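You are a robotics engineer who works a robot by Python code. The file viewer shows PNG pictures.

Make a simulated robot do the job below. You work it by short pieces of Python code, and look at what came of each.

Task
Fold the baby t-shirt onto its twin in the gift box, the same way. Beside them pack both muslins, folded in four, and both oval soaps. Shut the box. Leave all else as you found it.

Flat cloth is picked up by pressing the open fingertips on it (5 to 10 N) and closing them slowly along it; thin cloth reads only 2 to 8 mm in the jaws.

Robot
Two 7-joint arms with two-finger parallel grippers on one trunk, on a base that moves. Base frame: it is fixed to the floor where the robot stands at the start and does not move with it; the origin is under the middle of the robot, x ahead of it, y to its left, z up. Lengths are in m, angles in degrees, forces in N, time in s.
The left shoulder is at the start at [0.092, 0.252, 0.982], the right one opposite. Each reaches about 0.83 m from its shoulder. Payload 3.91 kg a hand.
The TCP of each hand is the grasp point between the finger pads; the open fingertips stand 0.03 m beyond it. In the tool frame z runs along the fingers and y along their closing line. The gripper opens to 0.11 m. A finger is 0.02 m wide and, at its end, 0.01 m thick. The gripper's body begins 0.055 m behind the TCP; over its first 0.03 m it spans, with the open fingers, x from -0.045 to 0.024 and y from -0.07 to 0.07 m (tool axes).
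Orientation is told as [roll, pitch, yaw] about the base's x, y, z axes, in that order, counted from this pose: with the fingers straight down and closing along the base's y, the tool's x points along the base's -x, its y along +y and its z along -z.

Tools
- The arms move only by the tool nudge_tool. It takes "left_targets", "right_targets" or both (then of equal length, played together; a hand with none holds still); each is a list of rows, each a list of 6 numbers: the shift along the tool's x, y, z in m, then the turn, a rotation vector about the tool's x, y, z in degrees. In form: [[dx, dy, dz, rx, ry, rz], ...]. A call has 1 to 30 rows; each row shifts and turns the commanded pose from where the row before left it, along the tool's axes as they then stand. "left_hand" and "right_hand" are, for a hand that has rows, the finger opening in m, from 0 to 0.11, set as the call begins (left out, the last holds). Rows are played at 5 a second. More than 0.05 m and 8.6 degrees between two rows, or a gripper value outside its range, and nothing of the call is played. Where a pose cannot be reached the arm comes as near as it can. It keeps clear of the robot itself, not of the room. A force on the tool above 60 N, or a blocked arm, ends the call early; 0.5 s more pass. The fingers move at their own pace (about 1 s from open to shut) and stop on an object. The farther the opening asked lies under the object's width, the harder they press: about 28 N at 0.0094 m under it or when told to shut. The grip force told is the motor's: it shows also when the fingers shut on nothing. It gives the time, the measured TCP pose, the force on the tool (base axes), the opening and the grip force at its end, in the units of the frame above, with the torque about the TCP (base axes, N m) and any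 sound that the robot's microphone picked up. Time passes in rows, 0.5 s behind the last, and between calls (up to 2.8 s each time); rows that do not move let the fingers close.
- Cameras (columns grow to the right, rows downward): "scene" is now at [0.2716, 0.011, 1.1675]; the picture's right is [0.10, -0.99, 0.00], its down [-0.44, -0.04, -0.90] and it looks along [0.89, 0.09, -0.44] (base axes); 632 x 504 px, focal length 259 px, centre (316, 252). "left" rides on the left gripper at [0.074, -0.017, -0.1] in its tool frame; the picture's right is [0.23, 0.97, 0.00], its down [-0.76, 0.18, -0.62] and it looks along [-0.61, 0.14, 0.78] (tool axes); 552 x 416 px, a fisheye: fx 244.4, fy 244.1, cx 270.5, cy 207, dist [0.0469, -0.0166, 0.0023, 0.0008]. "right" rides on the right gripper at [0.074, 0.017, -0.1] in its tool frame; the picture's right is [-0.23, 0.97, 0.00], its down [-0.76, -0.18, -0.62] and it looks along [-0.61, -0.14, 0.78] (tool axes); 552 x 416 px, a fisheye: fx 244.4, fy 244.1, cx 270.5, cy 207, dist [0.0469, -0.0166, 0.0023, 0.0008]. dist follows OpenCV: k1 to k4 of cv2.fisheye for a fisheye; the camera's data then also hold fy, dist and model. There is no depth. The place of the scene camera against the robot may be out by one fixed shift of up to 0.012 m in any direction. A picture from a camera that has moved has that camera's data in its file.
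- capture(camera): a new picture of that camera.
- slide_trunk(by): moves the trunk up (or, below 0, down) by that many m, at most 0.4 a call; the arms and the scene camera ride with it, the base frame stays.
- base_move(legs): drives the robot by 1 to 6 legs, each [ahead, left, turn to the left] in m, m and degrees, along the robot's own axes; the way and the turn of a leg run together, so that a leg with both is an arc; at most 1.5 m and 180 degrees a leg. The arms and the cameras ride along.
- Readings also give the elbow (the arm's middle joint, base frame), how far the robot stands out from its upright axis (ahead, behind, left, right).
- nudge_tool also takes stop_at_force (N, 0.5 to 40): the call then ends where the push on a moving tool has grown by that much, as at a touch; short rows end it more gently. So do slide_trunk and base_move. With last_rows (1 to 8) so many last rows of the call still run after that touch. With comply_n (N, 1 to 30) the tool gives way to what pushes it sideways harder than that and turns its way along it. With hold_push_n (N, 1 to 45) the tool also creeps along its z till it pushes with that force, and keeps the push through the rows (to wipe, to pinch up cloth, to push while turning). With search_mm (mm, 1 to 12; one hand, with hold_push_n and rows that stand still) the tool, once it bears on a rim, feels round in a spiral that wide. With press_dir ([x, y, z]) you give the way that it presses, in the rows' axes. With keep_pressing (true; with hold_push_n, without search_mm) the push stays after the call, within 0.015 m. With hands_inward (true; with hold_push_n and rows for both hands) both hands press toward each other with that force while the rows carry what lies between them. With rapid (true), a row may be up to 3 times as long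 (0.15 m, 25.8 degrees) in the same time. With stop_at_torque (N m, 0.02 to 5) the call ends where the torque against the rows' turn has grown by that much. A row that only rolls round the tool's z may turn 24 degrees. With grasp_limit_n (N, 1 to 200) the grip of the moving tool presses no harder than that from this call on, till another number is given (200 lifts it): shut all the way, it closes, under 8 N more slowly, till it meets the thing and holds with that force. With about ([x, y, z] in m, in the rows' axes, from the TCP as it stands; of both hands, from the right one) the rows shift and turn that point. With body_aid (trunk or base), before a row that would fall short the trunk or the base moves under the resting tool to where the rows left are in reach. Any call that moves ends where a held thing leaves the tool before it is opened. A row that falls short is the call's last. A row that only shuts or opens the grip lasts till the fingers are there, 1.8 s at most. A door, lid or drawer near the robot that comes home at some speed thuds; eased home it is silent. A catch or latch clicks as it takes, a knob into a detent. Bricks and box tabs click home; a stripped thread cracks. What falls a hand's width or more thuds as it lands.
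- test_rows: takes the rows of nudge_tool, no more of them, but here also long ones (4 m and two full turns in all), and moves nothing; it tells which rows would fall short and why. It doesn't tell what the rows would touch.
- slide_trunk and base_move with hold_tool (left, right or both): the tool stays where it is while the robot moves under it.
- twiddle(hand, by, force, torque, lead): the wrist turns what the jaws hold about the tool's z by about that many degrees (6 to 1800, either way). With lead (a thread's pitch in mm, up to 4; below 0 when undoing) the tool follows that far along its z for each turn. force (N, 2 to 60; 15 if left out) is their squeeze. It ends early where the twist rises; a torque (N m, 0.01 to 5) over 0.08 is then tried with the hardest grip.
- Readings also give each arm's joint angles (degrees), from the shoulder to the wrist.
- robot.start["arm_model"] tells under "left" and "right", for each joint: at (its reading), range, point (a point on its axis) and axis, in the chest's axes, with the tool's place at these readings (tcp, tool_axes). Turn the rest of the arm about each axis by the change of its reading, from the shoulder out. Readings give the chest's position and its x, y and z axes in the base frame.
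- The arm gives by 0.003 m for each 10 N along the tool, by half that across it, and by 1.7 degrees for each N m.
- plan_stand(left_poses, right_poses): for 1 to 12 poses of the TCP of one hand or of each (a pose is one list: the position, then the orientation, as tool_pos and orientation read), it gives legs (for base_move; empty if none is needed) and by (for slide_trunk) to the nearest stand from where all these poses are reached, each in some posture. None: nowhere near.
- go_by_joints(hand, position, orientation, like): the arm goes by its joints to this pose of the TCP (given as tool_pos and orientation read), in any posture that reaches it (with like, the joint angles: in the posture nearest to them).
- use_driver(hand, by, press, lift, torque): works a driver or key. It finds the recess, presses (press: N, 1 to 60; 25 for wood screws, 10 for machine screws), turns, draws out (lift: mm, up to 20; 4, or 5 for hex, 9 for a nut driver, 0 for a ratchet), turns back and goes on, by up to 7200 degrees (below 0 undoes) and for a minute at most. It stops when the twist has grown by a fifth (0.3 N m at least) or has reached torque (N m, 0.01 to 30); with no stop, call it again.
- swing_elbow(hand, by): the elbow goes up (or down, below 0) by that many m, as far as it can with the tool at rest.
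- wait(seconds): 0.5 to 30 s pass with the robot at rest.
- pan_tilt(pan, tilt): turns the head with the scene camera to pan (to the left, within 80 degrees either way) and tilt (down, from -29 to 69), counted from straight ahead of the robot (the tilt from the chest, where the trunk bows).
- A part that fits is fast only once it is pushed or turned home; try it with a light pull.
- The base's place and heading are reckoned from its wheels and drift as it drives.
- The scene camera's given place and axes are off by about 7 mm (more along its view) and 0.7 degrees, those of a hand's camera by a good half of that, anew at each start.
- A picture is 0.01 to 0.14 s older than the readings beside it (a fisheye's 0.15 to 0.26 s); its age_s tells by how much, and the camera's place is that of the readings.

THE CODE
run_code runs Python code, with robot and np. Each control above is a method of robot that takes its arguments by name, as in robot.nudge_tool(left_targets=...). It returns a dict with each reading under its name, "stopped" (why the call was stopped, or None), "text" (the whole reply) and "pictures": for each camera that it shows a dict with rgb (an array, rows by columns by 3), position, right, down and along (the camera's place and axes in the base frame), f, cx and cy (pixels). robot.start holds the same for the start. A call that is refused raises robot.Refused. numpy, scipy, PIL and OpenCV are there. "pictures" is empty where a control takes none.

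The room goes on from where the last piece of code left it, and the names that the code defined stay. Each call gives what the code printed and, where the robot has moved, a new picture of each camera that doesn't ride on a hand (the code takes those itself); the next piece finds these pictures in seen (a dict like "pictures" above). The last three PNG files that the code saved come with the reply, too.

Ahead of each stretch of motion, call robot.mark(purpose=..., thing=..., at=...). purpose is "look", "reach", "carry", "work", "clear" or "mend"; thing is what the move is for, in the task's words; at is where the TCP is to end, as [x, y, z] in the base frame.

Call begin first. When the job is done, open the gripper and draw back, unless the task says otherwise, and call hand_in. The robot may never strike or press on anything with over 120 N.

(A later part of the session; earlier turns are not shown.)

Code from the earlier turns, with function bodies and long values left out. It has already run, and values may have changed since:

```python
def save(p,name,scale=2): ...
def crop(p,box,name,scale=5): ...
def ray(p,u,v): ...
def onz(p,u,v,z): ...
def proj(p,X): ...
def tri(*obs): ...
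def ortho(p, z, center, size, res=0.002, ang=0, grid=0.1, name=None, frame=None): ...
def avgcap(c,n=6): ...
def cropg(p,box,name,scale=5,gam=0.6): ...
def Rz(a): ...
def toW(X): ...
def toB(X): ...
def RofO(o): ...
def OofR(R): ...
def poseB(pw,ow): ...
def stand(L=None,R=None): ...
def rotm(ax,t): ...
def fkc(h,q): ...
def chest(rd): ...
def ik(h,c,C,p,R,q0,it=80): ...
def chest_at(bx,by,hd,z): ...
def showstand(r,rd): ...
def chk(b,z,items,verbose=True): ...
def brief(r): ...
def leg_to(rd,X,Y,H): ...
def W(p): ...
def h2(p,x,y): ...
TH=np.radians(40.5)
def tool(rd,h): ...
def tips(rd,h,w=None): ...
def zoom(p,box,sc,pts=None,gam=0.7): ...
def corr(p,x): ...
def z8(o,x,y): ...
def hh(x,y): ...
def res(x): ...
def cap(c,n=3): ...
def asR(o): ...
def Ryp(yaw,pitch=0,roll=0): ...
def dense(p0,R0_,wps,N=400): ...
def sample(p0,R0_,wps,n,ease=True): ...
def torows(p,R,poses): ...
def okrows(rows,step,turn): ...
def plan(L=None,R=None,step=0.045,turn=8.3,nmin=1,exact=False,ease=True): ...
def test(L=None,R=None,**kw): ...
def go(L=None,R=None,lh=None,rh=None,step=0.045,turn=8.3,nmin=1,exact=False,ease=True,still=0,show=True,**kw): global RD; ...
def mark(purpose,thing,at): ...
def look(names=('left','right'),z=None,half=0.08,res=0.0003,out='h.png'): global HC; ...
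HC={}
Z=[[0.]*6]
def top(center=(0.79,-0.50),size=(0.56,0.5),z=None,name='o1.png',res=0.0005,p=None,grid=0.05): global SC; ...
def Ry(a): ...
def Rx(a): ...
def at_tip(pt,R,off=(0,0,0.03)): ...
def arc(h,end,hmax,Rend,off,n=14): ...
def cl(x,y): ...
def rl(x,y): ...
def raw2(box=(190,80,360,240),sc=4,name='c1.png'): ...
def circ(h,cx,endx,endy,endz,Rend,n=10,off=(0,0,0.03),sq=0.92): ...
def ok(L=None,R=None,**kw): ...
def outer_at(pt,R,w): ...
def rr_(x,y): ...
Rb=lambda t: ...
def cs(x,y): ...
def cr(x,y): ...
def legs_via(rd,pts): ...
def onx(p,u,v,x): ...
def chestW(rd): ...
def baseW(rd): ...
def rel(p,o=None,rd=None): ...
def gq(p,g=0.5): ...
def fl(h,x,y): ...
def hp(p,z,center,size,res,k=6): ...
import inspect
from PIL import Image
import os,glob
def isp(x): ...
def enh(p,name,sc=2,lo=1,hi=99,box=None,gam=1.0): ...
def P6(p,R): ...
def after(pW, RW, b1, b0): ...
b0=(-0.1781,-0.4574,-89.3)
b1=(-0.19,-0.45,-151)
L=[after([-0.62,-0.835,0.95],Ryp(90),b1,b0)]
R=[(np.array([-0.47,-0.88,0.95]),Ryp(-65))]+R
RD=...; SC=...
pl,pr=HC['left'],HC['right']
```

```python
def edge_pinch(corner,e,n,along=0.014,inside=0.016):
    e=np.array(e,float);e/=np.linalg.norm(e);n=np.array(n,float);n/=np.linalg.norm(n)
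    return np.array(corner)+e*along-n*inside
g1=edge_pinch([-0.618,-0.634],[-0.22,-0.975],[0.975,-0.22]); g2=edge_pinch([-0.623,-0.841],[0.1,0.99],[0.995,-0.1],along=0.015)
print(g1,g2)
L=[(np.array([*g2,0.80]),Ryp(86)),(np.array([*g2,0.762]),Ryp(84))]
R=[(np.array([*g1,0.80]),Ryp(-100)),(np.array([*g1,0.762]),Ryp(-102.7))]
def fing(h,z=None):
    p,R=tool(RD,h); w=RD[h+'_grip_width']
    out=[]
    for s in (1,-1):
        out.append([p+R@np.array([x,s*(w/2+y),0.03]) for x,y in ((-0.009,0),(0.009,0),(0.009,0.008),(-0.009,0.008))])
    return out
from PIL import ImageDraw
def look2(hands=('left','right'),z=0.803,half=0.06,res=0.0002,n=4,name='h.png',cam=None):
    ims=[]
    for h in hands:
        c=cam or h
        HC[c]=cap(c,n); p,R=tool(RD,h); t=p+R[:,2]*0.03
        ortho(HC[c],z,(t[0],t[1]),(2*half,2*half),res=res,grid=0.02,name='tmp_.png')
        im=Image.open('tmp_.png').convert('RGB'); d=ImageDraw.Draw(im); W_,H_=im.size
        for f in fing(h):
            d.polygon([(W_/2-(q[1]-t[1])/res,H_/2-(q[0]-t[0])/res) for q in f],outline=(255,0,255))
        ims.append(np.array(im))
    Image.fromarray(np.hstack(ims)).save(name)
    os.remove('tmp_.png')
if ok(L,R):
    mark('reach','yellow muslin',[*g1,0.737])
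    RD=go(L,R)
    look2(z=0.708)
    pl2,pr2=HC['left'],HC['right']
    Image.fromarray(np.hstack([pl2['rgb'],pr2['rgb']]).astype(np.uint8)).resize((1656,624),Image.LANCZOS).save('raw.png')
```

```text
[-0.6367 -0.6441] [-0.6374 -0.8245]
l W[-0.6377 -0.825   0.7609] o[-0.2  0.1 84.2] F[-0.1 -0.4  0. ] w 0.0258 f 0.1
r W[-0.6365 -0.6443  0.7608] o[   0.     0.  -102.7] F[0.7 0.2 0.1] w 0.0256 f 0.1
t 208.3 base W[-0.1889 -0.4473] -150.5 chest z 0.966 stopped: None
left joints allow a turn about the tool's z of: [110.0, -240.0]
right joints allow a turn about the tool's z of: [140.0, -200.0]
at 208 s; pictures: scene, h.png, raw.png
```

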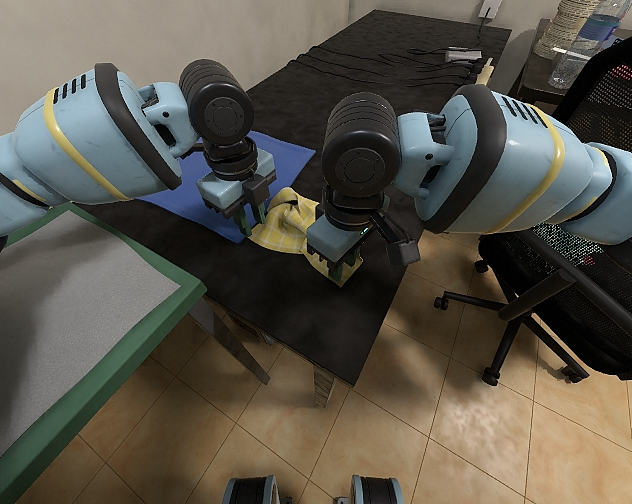

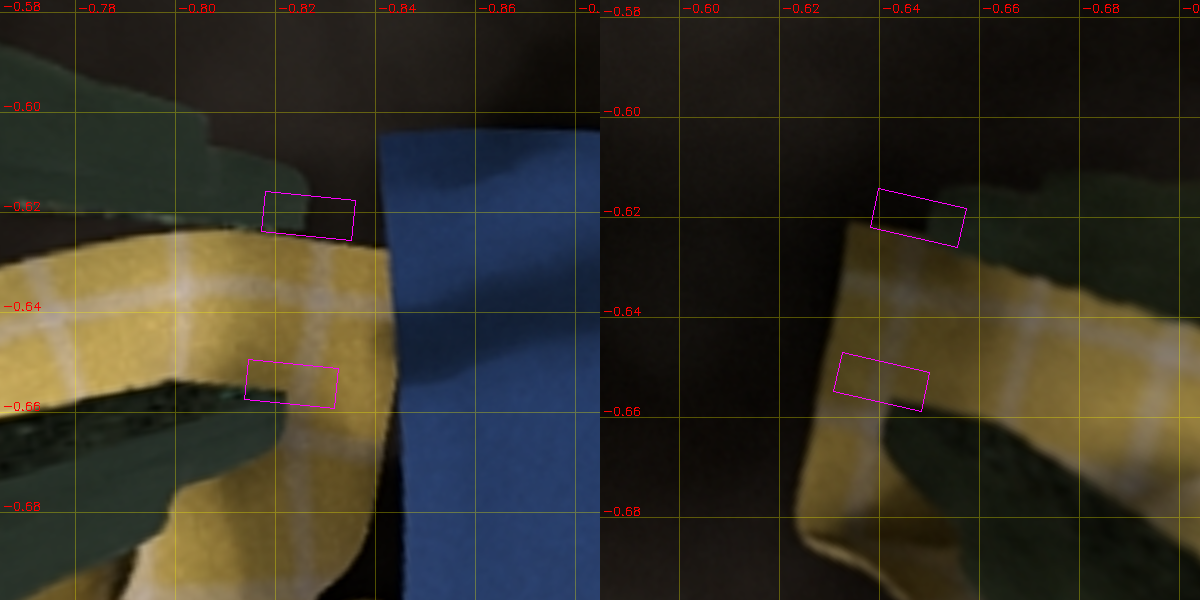

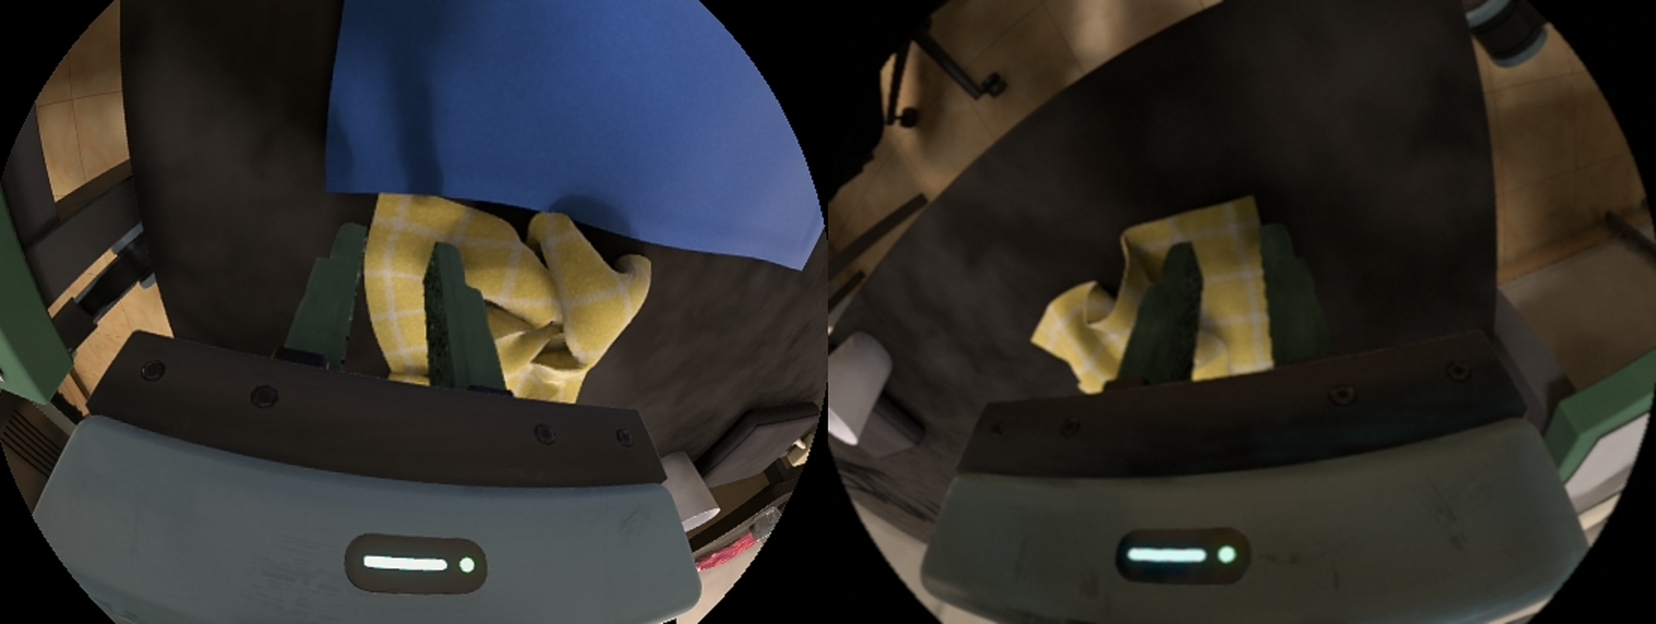

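```python
g2=np.array([-0.6417,-0.8275]); g1=np.array([-0.6392,-0.6440])
L=[(np.array([*g2,0.747]),Ryp(84))]
R=[(np.array([*g1,0.745]),Ryp(-102.7))]
RD=go(L,R,nmin=2,show=False)
RD=robot.nudge_tool(left_targets=Z*6,right_targets=Z*6,hold_push_n=6); brief(RD)
```

```text
l W[-0.6419 -0.8276  0.7347] o[ 0.2 -0.2 83.8] F[ 0.2 -0.1  3.4] w 0.0258 f 0.2
r W[-0.639  -0.6439  0.7313] o[   0.     0.  -102.6] F[0.2 0.4 2.2] w 0.0256 f 0.1
t 210.7 base W[-0.1889 -0.4473] -150.5 chest z 0.966 stopped: None
left joints allow a turn about the tool's z of: [110.0, -240.0]
right joints allow a turn about the tool's z of: [140.0, -200.0]
at 211 s; pictures: scene
```

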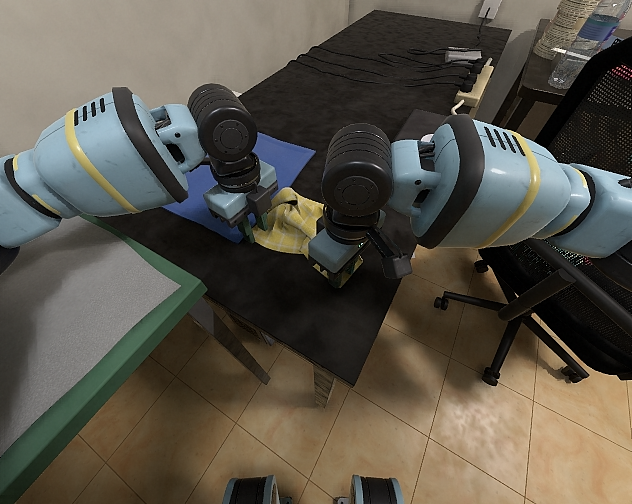

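```python
RD=robot.nudge_tool(left_targets=Z*2,right_targets=Z*2,hold_push_n=6); brief(RD)
look2(z=0.702,name='c1.png')
RD=robot.nudge_tool(left_targets=[[0,0.0017,0,0,0,0]]*6+Z*3,right_targets=[[0,-0.0017,0,0,0,0]]*6+Z*3,left_hand=0,right_hand=0,grasp_limit_n=7,hold_push_n=6); brief(RD)
def raws(name='raw.png',box=(120,60,430,290),sc=2.4,n=3):
    a=[]
    for h in ('left','right'):
        HC[h]=cap(h,n); a.append(HC[h]['rgb'][box[1]:box[3],box[0]:box[2]])
    a=np.hstack(a); a=(np.clip(a/255.,0,1)**0.8*255).astype(np.uint8)
    Image.fromarray(a).resize((int(a.shape[1]*sc),int(a.shape[0]*sc)),Image.LANCZOS).save(name)
raws()
```

```text
l W[-0.6419 -0.8276  0.7347] o[ 0.2 -0.2 83.8] F[ 0.3 -0.5  5.1] w 0.0258 f 0.4
r W[-0.639  -0.6439  0.7312] o[  -0.2   -0.1 -102.6] F[0.6 1.2 7.3] w 0.0256 f 0.0
t 211.3 base W[-0.1889 -0.4473] -150.5 chest z 0.966 stopped: None
left joints allow a turn about the tool's z of: [110.0, -240.0]
right joints allow a turn about the tool's z of: [140.0, -200.0]
l W[-0.6517 -0.8263  0.7348] o[ 0.1  0.1 83.9] F[ 0.5 -0.   5.6] w 0.0017 f 8.2
r W[-0.6486 -0.6419  0.7313] o[   0.    -0.2 -102.5] F[ 1.6 -0.   6.2] w 0.0000 f 3.7
t 213.7 base W[-0.1889 -0.4473] -150.5 chest z 0.966 stopped: None
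left joints allow a turn about the tool's z of: [100.0, -240.0]
right joints allow a turn about the tool's z of: [140.0, -200.0]
at 214 s; pictures: scene, c1.png, raw.png
```

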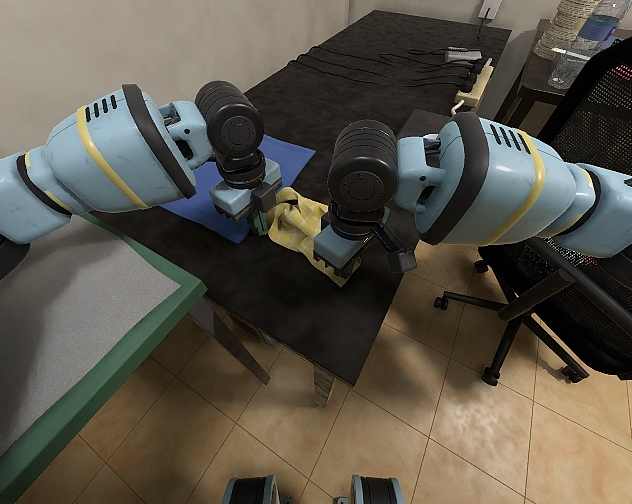

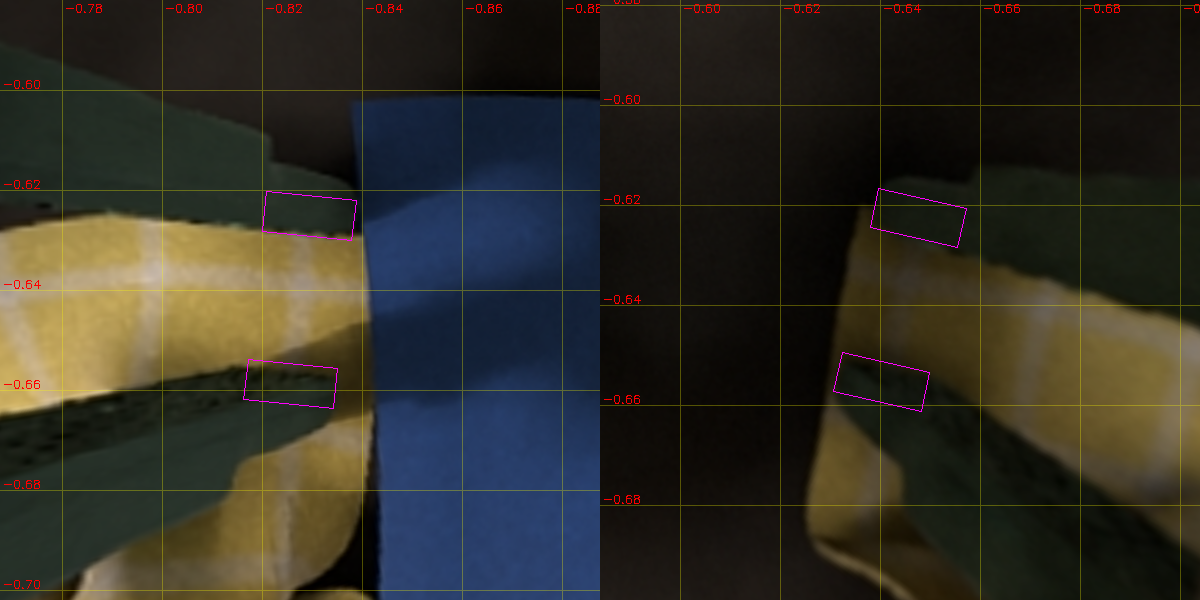

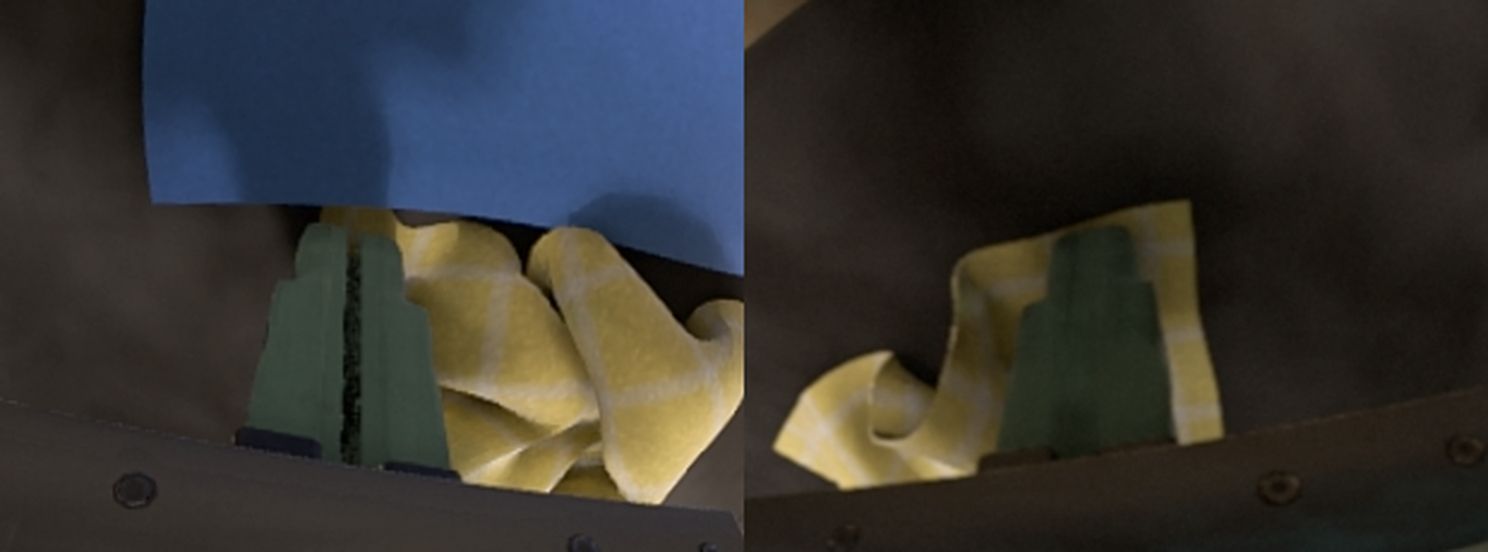

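```python
mark('mend','yellow muslin',[-0.639,-0.645,0.731])
n_=np.array([0.975,-0.22]); e_=np.array([-0.22,-0.975])
w=0.034
g1=np.array([-0.620,-0.637])+e_*0.012-n_*(w/2+0.001)
print(g1)
R=[(np.array([-0.648,-0.642,0.741]),Ryp(-102.7))]
RD=go(None,R,nmin=1,show=False)
RD=go(None,[(np.array([*g1,0.740]),Ryp(-102.7))],rh=w,nmin=3,grasp_limit_n=20)
look2(hands=('right',),z=0.702,name='c1.png')
```

```text
[-0.6402 -0.6447]
l W[-0.6518 -0.8263  0.7348] o[ 0.   0.  83.9] F[ 1.2 -0.3  5.6] w 0.0017 f 9.0
r W[-0.6405 -0.6446  0.7403] o[  -0.1   -0.1 -102.6] F[0.6 0.  0. ] w 0.0340 f 0.0
t 215.4 base W[-0.1889 -0.4473] -150.5 chest z 0.966 stopped: None
right joints allow a turn about the tool's z of: [140.0, -200.0]
at 215 s; pictures: scene, c1.png
```

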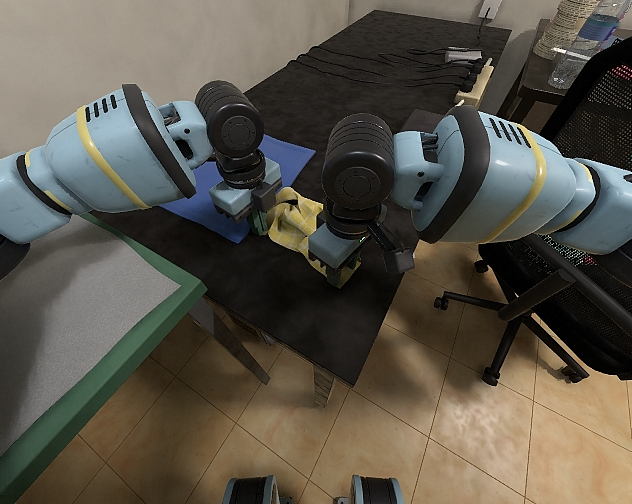

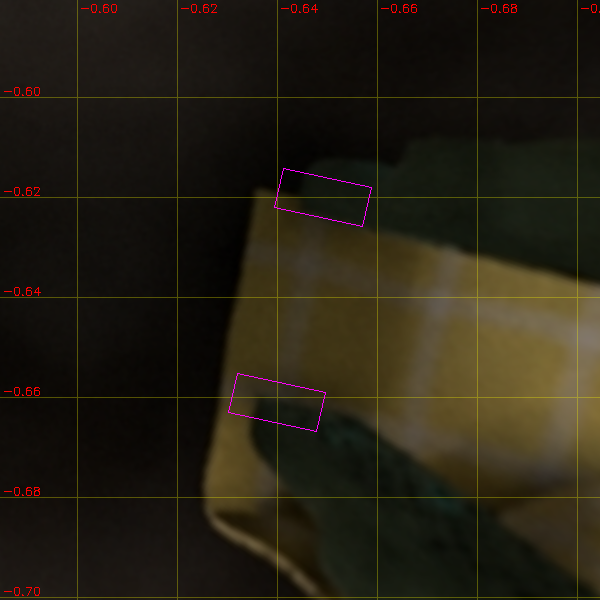

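```python
RD=robot.nudge_tool(right_targets=[[0,0.002,0.005,0,0,0]]+Z*4,hold_push_n=8); brief(RD)
RD=robot.nudge_tool(right_targets=[[0,-0.0012,0,0,0,0]]*6+Z*3,right_hand=0,grasp_limit_n=10,hold_push_n=8); brief(RD)
raws()
```

```text
l W[-0.6518 -0.8263  0.7348] o[ 0.1  0.1 83.9] F[ 0.5 -0.5  5.5] w 0.0017 f 8.8
r W[-0.6388 -0.6454  0.7311] o[  -0.2   -0.1 -102.7] F[1.4 1.5 8.1] w 0.0340 f 0.1
t 216.5 base W[-0.1889 -0.4473] -150.5 chest z 0.966 stopped: None
right joints allow a turn about the tool's z of: [140.0, -200.0]
l W[-0.6518 -0.8263  0.7348] o[ 0.1  0.1 83.9] F[ 0.9 -0.6  5.5] w 0.0017 f 8.5
r W[-0.6455 -0.6445  0.7311] o[  -0.2   -0.4 -102.7] F[-1.1 -0.2  7.4] w 0.0023 f 15.1
t 218.8 base W[-0.1889 -0.4473] -150.5 chest z 0.966 stopped: None
right joints allow a turn about the tool's z of: [140.0, -200.0]
at 219 s; pictures: scene, raw.png
```

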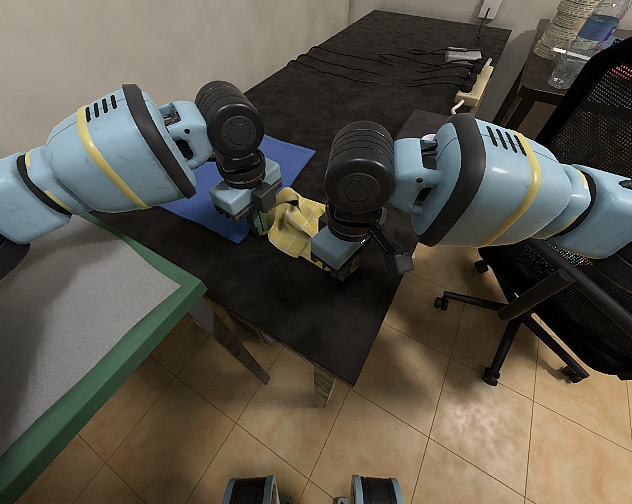

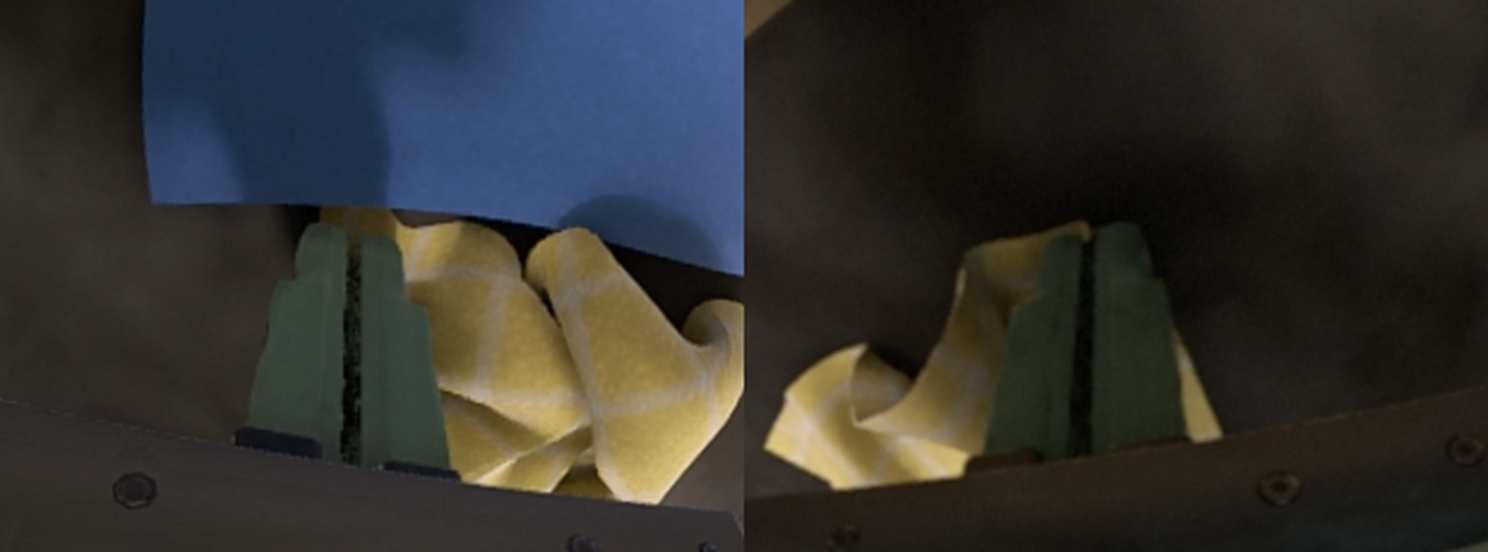

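```python
mark('carry','yellow muslin',[-0.66,-0.72,0.86])
L=[(np.array([-0.653,-0.818,0.76]),Ryp(85)),(np.array([-0.66,-0.812,0.86]),Ryp(92))]
R=[(np.array([-0.648,-0.638,0.757]),Ryp(-100)),(np.array([-0.668,-0.622,0.857]),Ryp(-88))]
if ok(L,R):
    RD=go(L,R,step=0.025,lh=0,rh=0,grasp_limit_n=20)
    SC=cap('scene',3); save(SC,'s.png'); raws(box=(60,0,500,300),sc=1.7)
```

```text
l W[-0.6598 -0.8136  0.8566] o[-0.1  0.  92. ] F[-0.2 -0.1 -0.2] w 0.0017 f 16.6
r W[-0.669  -0.6224  0.8532] o[  0.3   0.4 -87.8] F[ 0.4 -0.1 -0.2] w 0.0021 f 16.9
t 221.4 base W[-0.1889 -0.4473] -150.5 chest z 0.965 stopped: None
left joints allow a turn about the tool's z of: [110.0, -230.0]
right joints allow a turn about the tool's z of: [160.0, -180.0]
at 221 s; pictures: scene, s.png, raw.png
```

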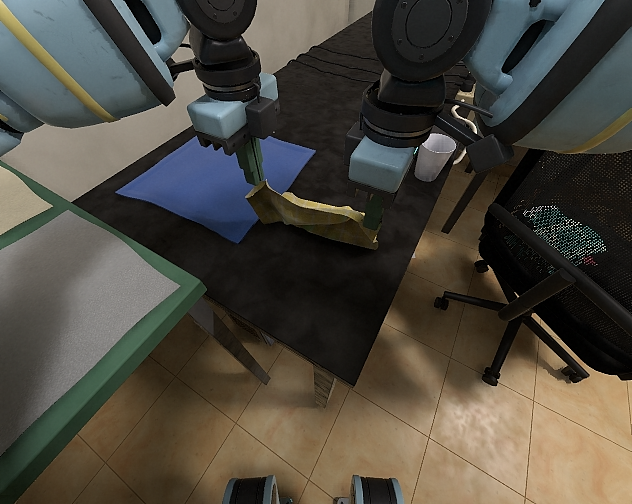

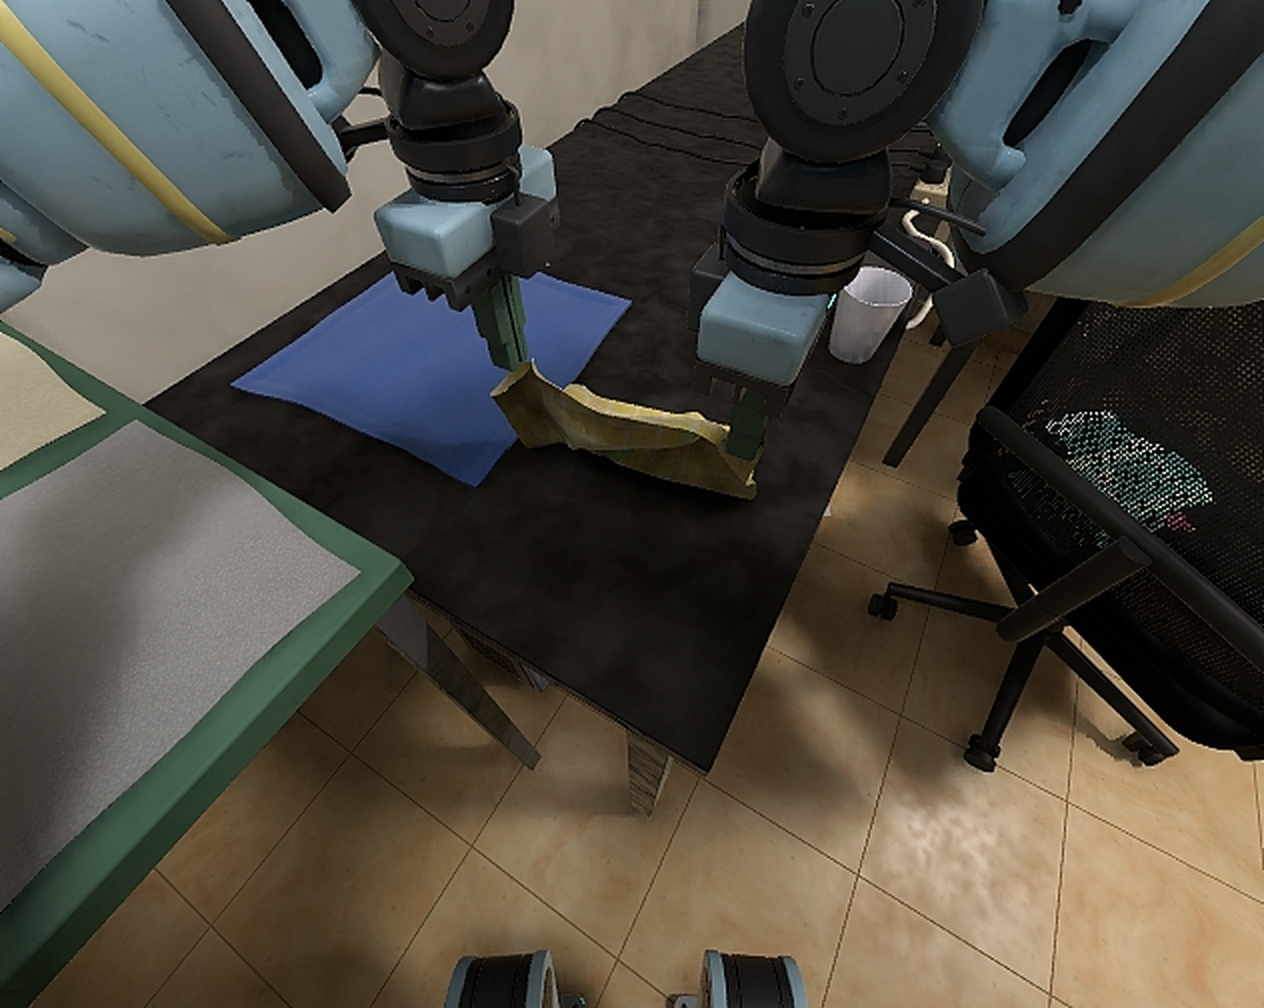

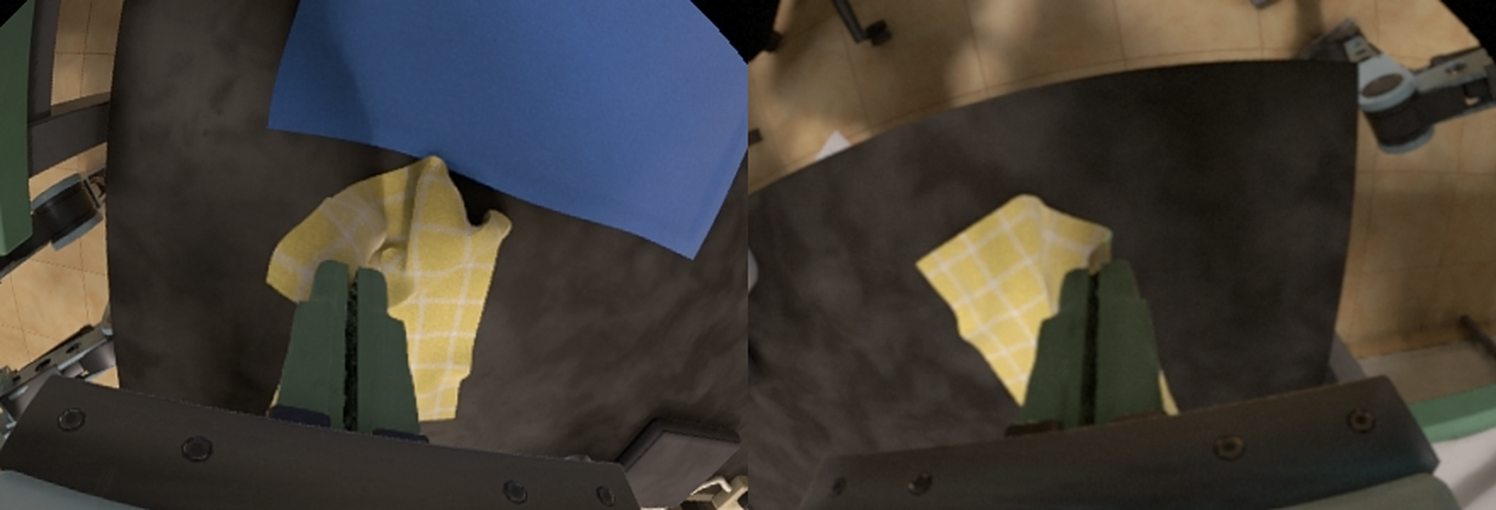

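```python
def relW(a,l,z,yaw,rd=None,pitch=0):
    b,hd=baseW(rd or RD); Rm=Rz(np.radians(hd))
    p=b+Rm@np.array([a,l,0]); p[2]=z
    return p,Ryp(hd+yaw,pitch)
L=[(np.array([-0.65,-0.808,0.96]),Ryp(98)),relW(0.52,0.10,1.04,-90)]
R=[(np.array([-0.68,-0.612,0.957]),Ryp(-82)),relW(0.52,-0.10,1.037,90)]
print(L[-1][0],R[-1][0])
if ok(L,R):
    RD=go(L,R,step=0.035)
    RD=robot.slide_trunk(by=0.09); brief(RD)
    SC=cap('scene',3); save(SC,'s.png'); raws(box=(60,0,500,300),sc=1.7)
```

```text
[-0.5922 -0.7904  1.04  ] [-0.6907 -0.6163  1.037 ]
l W[-0.5921 -0.7914  1.0401] o[  0.1   0.  119.6] F[-0.4  0.1 -0.2] w 0.0017 f 16.0
r W[-0.6912 -0.6167  1.0372] o[  0.2   0.1 -60.7] F[ 0.6 -0.4 -0.2] w 0.0021 f 17.2
t 223.5 base W[-0.1889 -0.4473] -150.5 chest z 0.966 stopped: None
left joints allow a turn about the tool's z of: [150.0, -200.0]
right joints allow a turn about the tool's z of: [200.0, -150.0]
l W[-0.5925 -0.7913  1.1293] o[  0.    0.  119.5] F[-0.1 -0.3  0. ] w 0.0017 f 16.4
r W[-0.6916 -0.6174  1.1262] o[  0.3   0.1 -60.3] F[ 0.4  0.  -0.3] w 0.0021 f 17.3
t 225.2 base W[-0.189  -0.4473] -150.5 chest z 1.052 stopped: None
at 226 s; pictures: scene, s.png, raw.png
```

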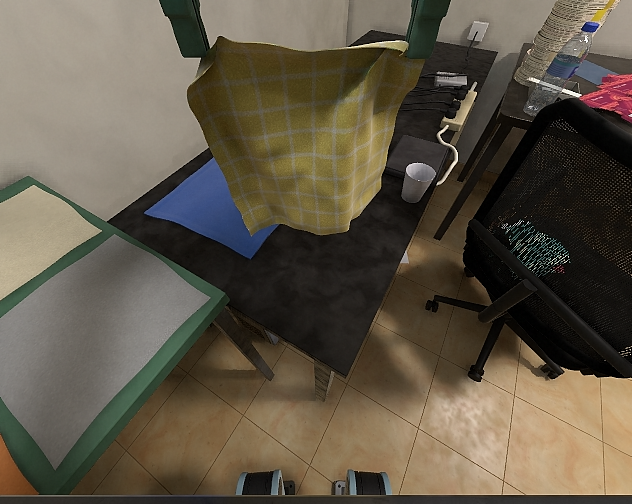

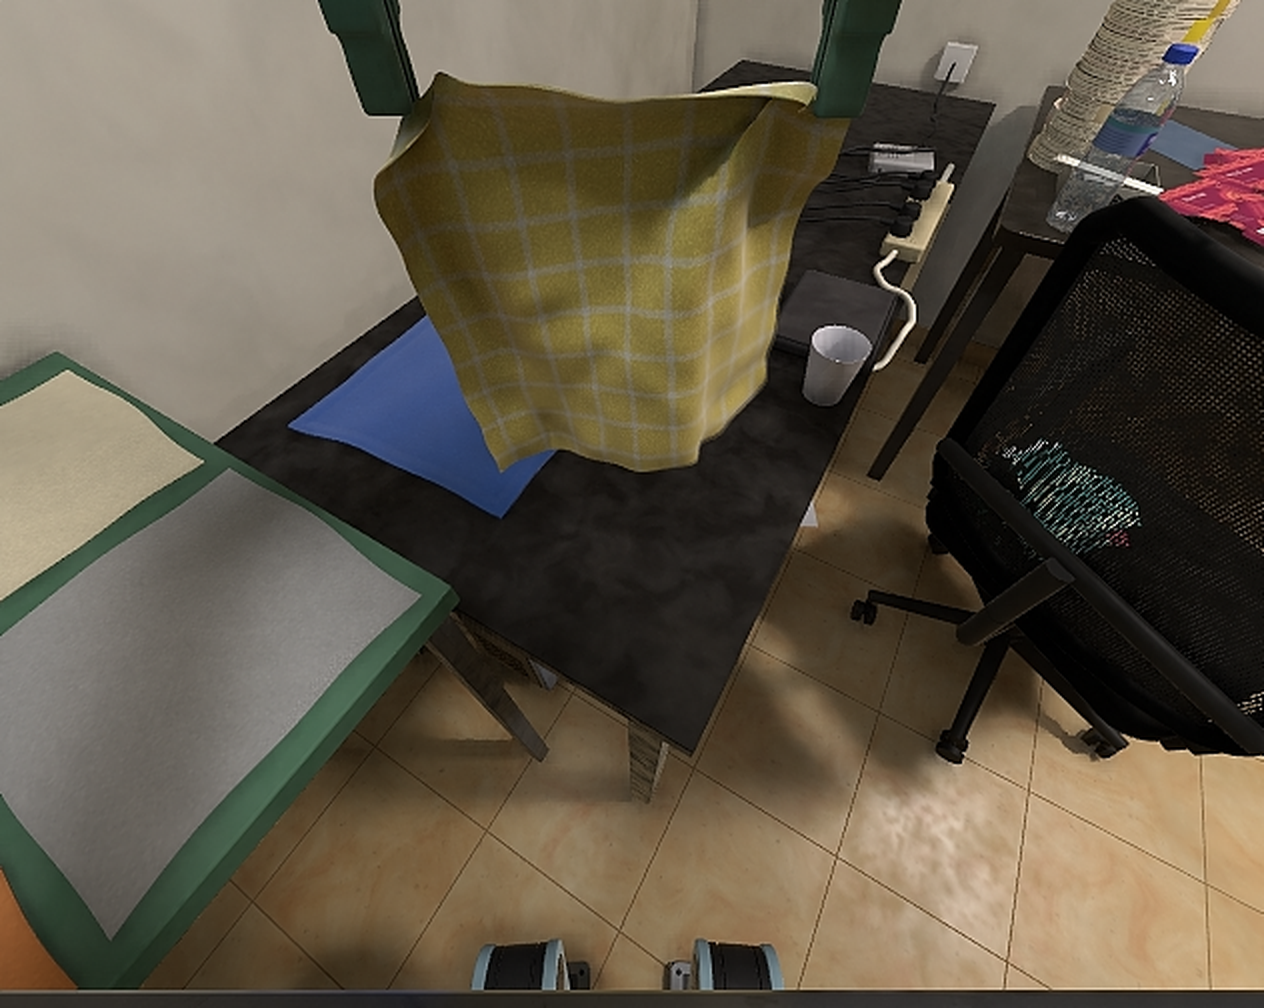

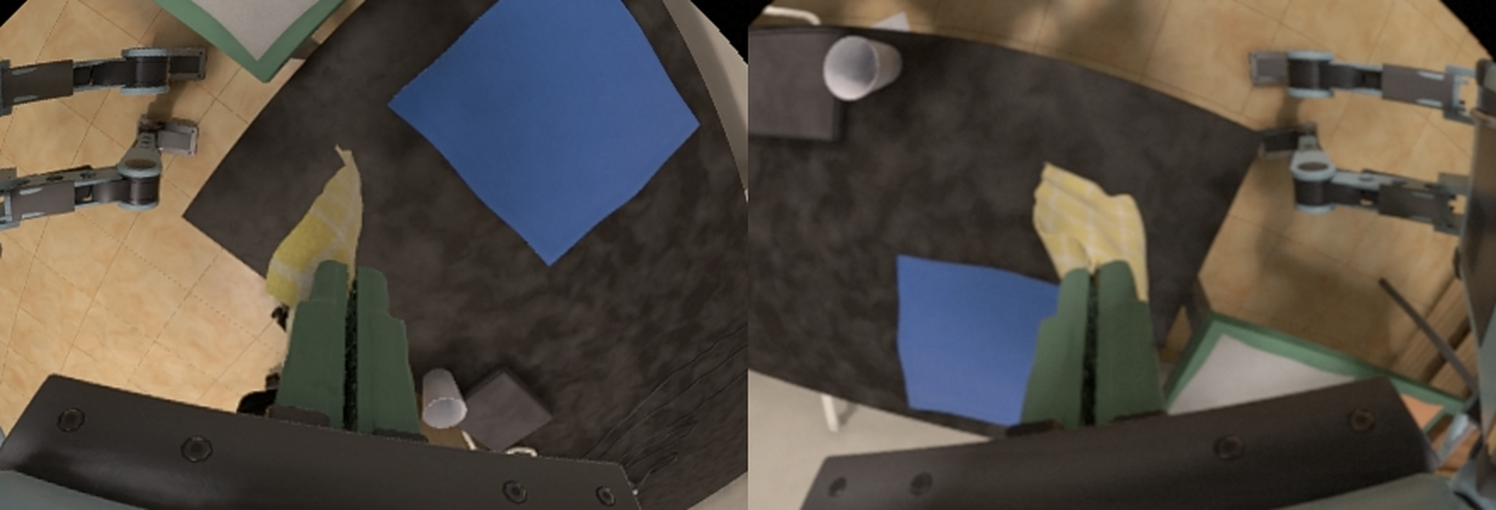

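```python
mark('carry','yellow muslin',[0.69,-0.43,1.125])
L=[relW(0.39,0.103,1.128,-90)]; R=[relW(0.39,-0.103,1.125,90)]
if ok(L,R):
    RD=go(L,R,step=0.03)
    RD=robot.base_move(legs=legs_via(RD,[(-0.05,-0.33,-80),(0.30,-0.43,0)])); brief(RD)
    print(RD['text'][:300])
    SC=cap('scene',3); save(SC,'s.png'); raws(box=(0,0,552,330),sc=1.4)
```

```text
left hand would fall short: row 4 (row 4: the arm would meet the robot's body; short by 0.015 m and 0.0 degrees; the last pose is in reach with the trunk moved by 0.05 m; with body_aid the robot looks for a place from which the rows are in reach)
right hand would fall short: row 4 (row 4: the arm would meet the robot's body; short by 0.017 m and 0.0 degrees; the last pose is in reach with the trunk moved by 0.05 m; with body_aid the robot looks for a place from which the rows are in reach)
at 226 s; pictures: scene
```

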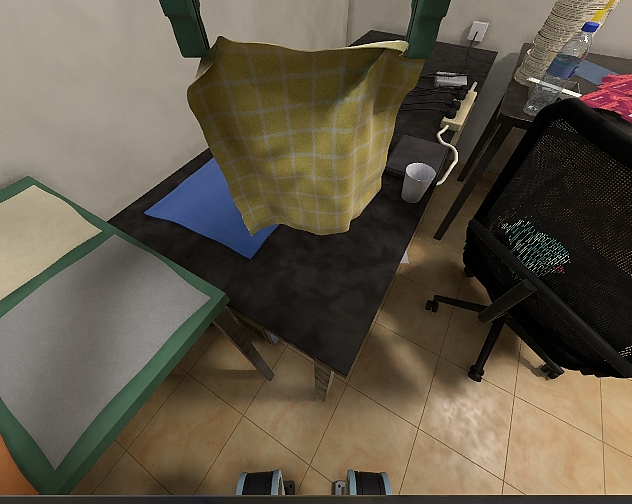

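```python
L=[relW(0.43,0.103,1.128,-90)]; R=[relW(0.43,-0.103,1.125,90)]
if ok(L,R):
    RD=go(L,R,step=0.03)
    RD=robot.base_move(legs=legs_via(RD,[(-0.05,-0.33,-80),(0.27,-0.43,0)])); brief(RD)
    print(RD['text'][:300])
    SC=cap('scene',3); save(SC,'s.png'); raws(box=(0,0,552,330),sc=1.4)
```

```text
l W[-0.5121 -0.7485  1.1287] o[ -0.1  -0.4 119.5] F[-0.7  1.   0. ] w 0.0017 f 16.9
r W[-0.613  -0.5694  1.1248] o[ -0.1   0.  -60.8] F[ 1.  -1.5 -0.2] w 0.0021 f 17.3
t 227.3 base W[-0.1889 -0.4473] -150.5 chest z 1.052 stopped: None
left joints allow a turn about the tool's z of: [160.0, -70.0]
right joints allow a turn about the tool's z of: [60.0, -160.0]
l W[ 0.7066 -0.3601  1.1288] o[ -0.1  -0.3 -93. ] F[-0.  -0.5 -0.3] w 0.0017 f 16.0
r W[ 0.6955 -0.5655  1.1251] o[ 0.   0.  86.8] F[ 0.1  1.2 -0.2] w 0.0021 f 17.2
t 234.4 base W[ 0.2756 -0.4382] -3.3 chest z 1.052 stopped: None
cut short: leg 2
clock: 234.4
left_tool_pos: [0.7712, 0.1851, 1.1288]
left_orientation: [-0.1, -0.3, -52.5]
left_wrist_force: [0.3, -0.4, -0.3]
left_moment: [-0.02, -0.01, -0.02]
left_grip_width: 0.0017
left_finger_force: 16.0
left_joint angles: [154.8, 27.1, -80.3, 97.0, 122.4, -108.3, -12.1]
left_elbow: [0.536, 0.
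at 236 s; pictures: scene, s.png, raw.png
```

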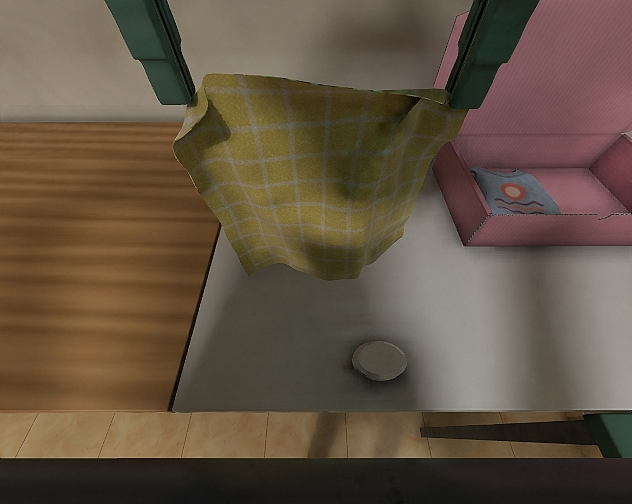

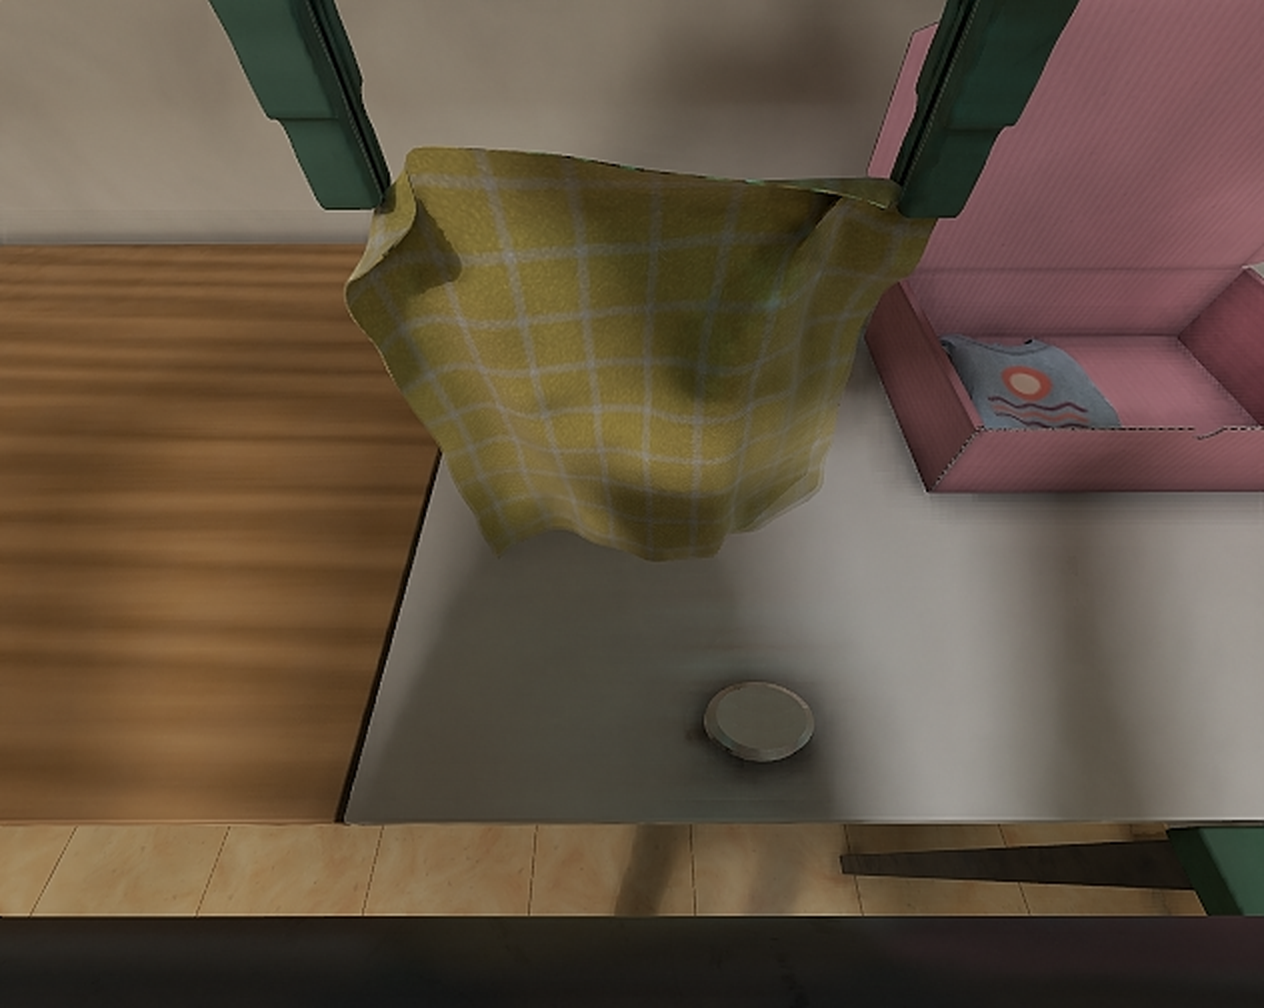

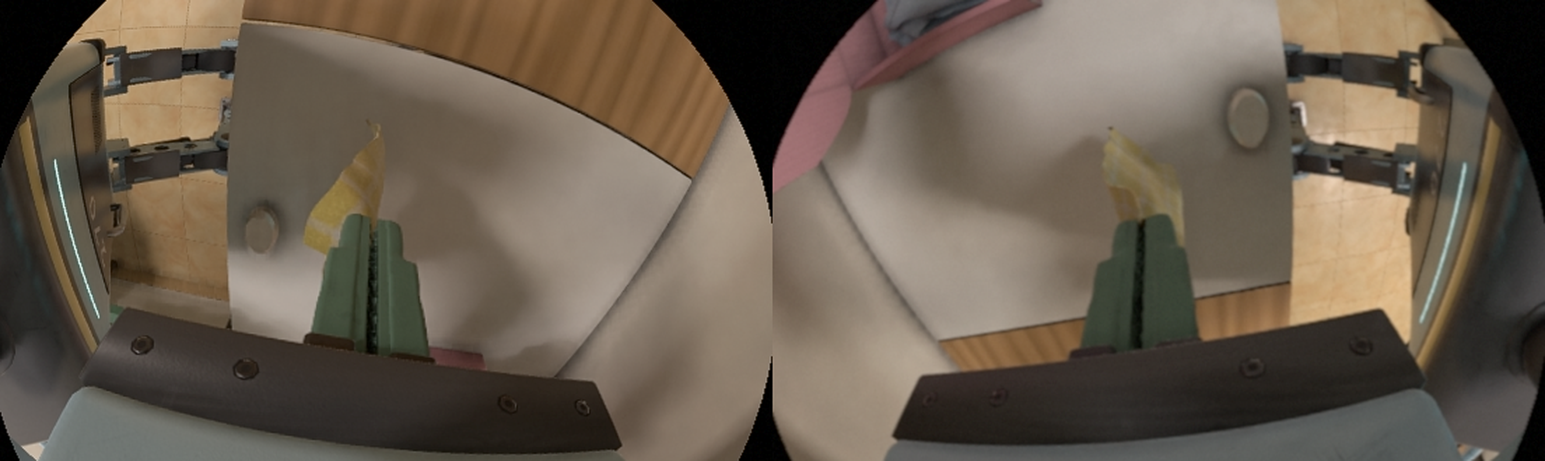

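```python
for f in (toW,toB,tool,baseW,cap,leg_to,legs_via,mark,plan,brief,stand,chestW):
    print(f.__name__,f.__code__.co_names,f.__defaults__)
a=onz(SC,*hh(345,823),0.803); b=onz(SC,*hh(1160,824),0.803); c=onz(SC,*hh(440,452),0.803)
print(a,b,c,np.degrees(np.arctan2(*(b-a)[[0,1]]*[1,-1])),np.degrees(np.arctan2(*(c-a)[[1,0]])))
print(np.degrees(TH))
```

```text
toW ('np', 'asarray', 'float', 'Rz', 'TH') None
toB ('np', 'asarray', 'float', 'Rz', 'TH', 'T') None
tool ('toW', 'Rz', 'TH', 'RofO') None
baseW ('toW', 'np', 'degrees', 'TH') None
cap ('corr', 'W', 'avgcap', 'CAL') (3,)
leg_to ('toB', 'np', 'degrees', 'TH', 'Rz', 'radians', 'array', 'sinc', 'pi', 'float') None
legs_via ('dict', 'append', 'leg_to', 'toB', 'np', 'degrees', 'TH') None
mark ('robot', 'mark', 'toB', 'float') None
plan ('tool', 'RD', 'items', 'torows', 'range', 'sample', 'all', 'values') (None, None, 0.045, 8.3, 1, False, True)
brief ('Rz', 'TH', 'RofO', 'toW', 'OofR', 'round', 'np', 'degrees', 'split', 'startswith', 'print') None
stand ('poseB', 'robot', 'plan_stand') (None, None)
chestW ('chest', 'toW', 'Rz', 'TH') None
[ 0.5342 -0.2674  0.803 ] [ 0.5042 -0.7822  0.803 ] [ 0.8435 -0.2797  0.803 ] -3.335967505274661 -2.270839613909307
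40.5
at 236 s; pictures: none, as the robot has not moved
```

```python
TH=np.radians(37.4)
brief(RD)
SC=cap('scene',4)
ortho(SC,0.803,(0.85,-0.6),(0.7,0.9),res=0.0008,grid=0.05,name='o1.png')
print('box FL bottom',onz(SC,*hh(930,491),0.803),'top',onz(SC,*hh(980,430),0.886),'soap',onz(SC,*hh(760,716),0.828))
print('edge',onz(SC,*hh(345,823),0.803),onz(SC,*hh(1160,824),0.803))
pl=cap('left',3);pr=cap('right',3)
print(tri((pl,368/1.4,121/1.4),(SC,*hh(500,558))))
print(tri((pr,(1108-773)/1.4,127/1.4),(SC,*hh(822,487))))
```

```text
l W[ 0.7251 -0.3214  1.1288] o[ -0.1  -0.3 -89.9] F[-0.  -0.5 -0.3] w 0.0017 f 16.0
r W[ 0.7251 -0.527   1.1251] o[ 0.   0.  89.9] F[ 0.1  1.2 -0.2] w 0.0021 f 17.2
t 234.4 base W[ 0.2989 -0.4227] -0.2 chest z 1.052 stopped: None
cut short: leg 2
box FL bottom [ 0.8068 -0.6951  0.803 ] top [ 0.8052 -0.6952  0.886 ] soap [ 0.6057 -0.5052  0.828 ]
edge [ 0.5478 -0.238   0.803 ] [ 0.5457 -0.7536  0.803 ]
(array([ 0.7168, -0.3225,  0.8448]), [0.0013, 0.0013])
(array([ 0.7537, -0.55  ,  0.894 ]), [0.0106, 0.0106])
at 236 s; pictures: o1.png
```

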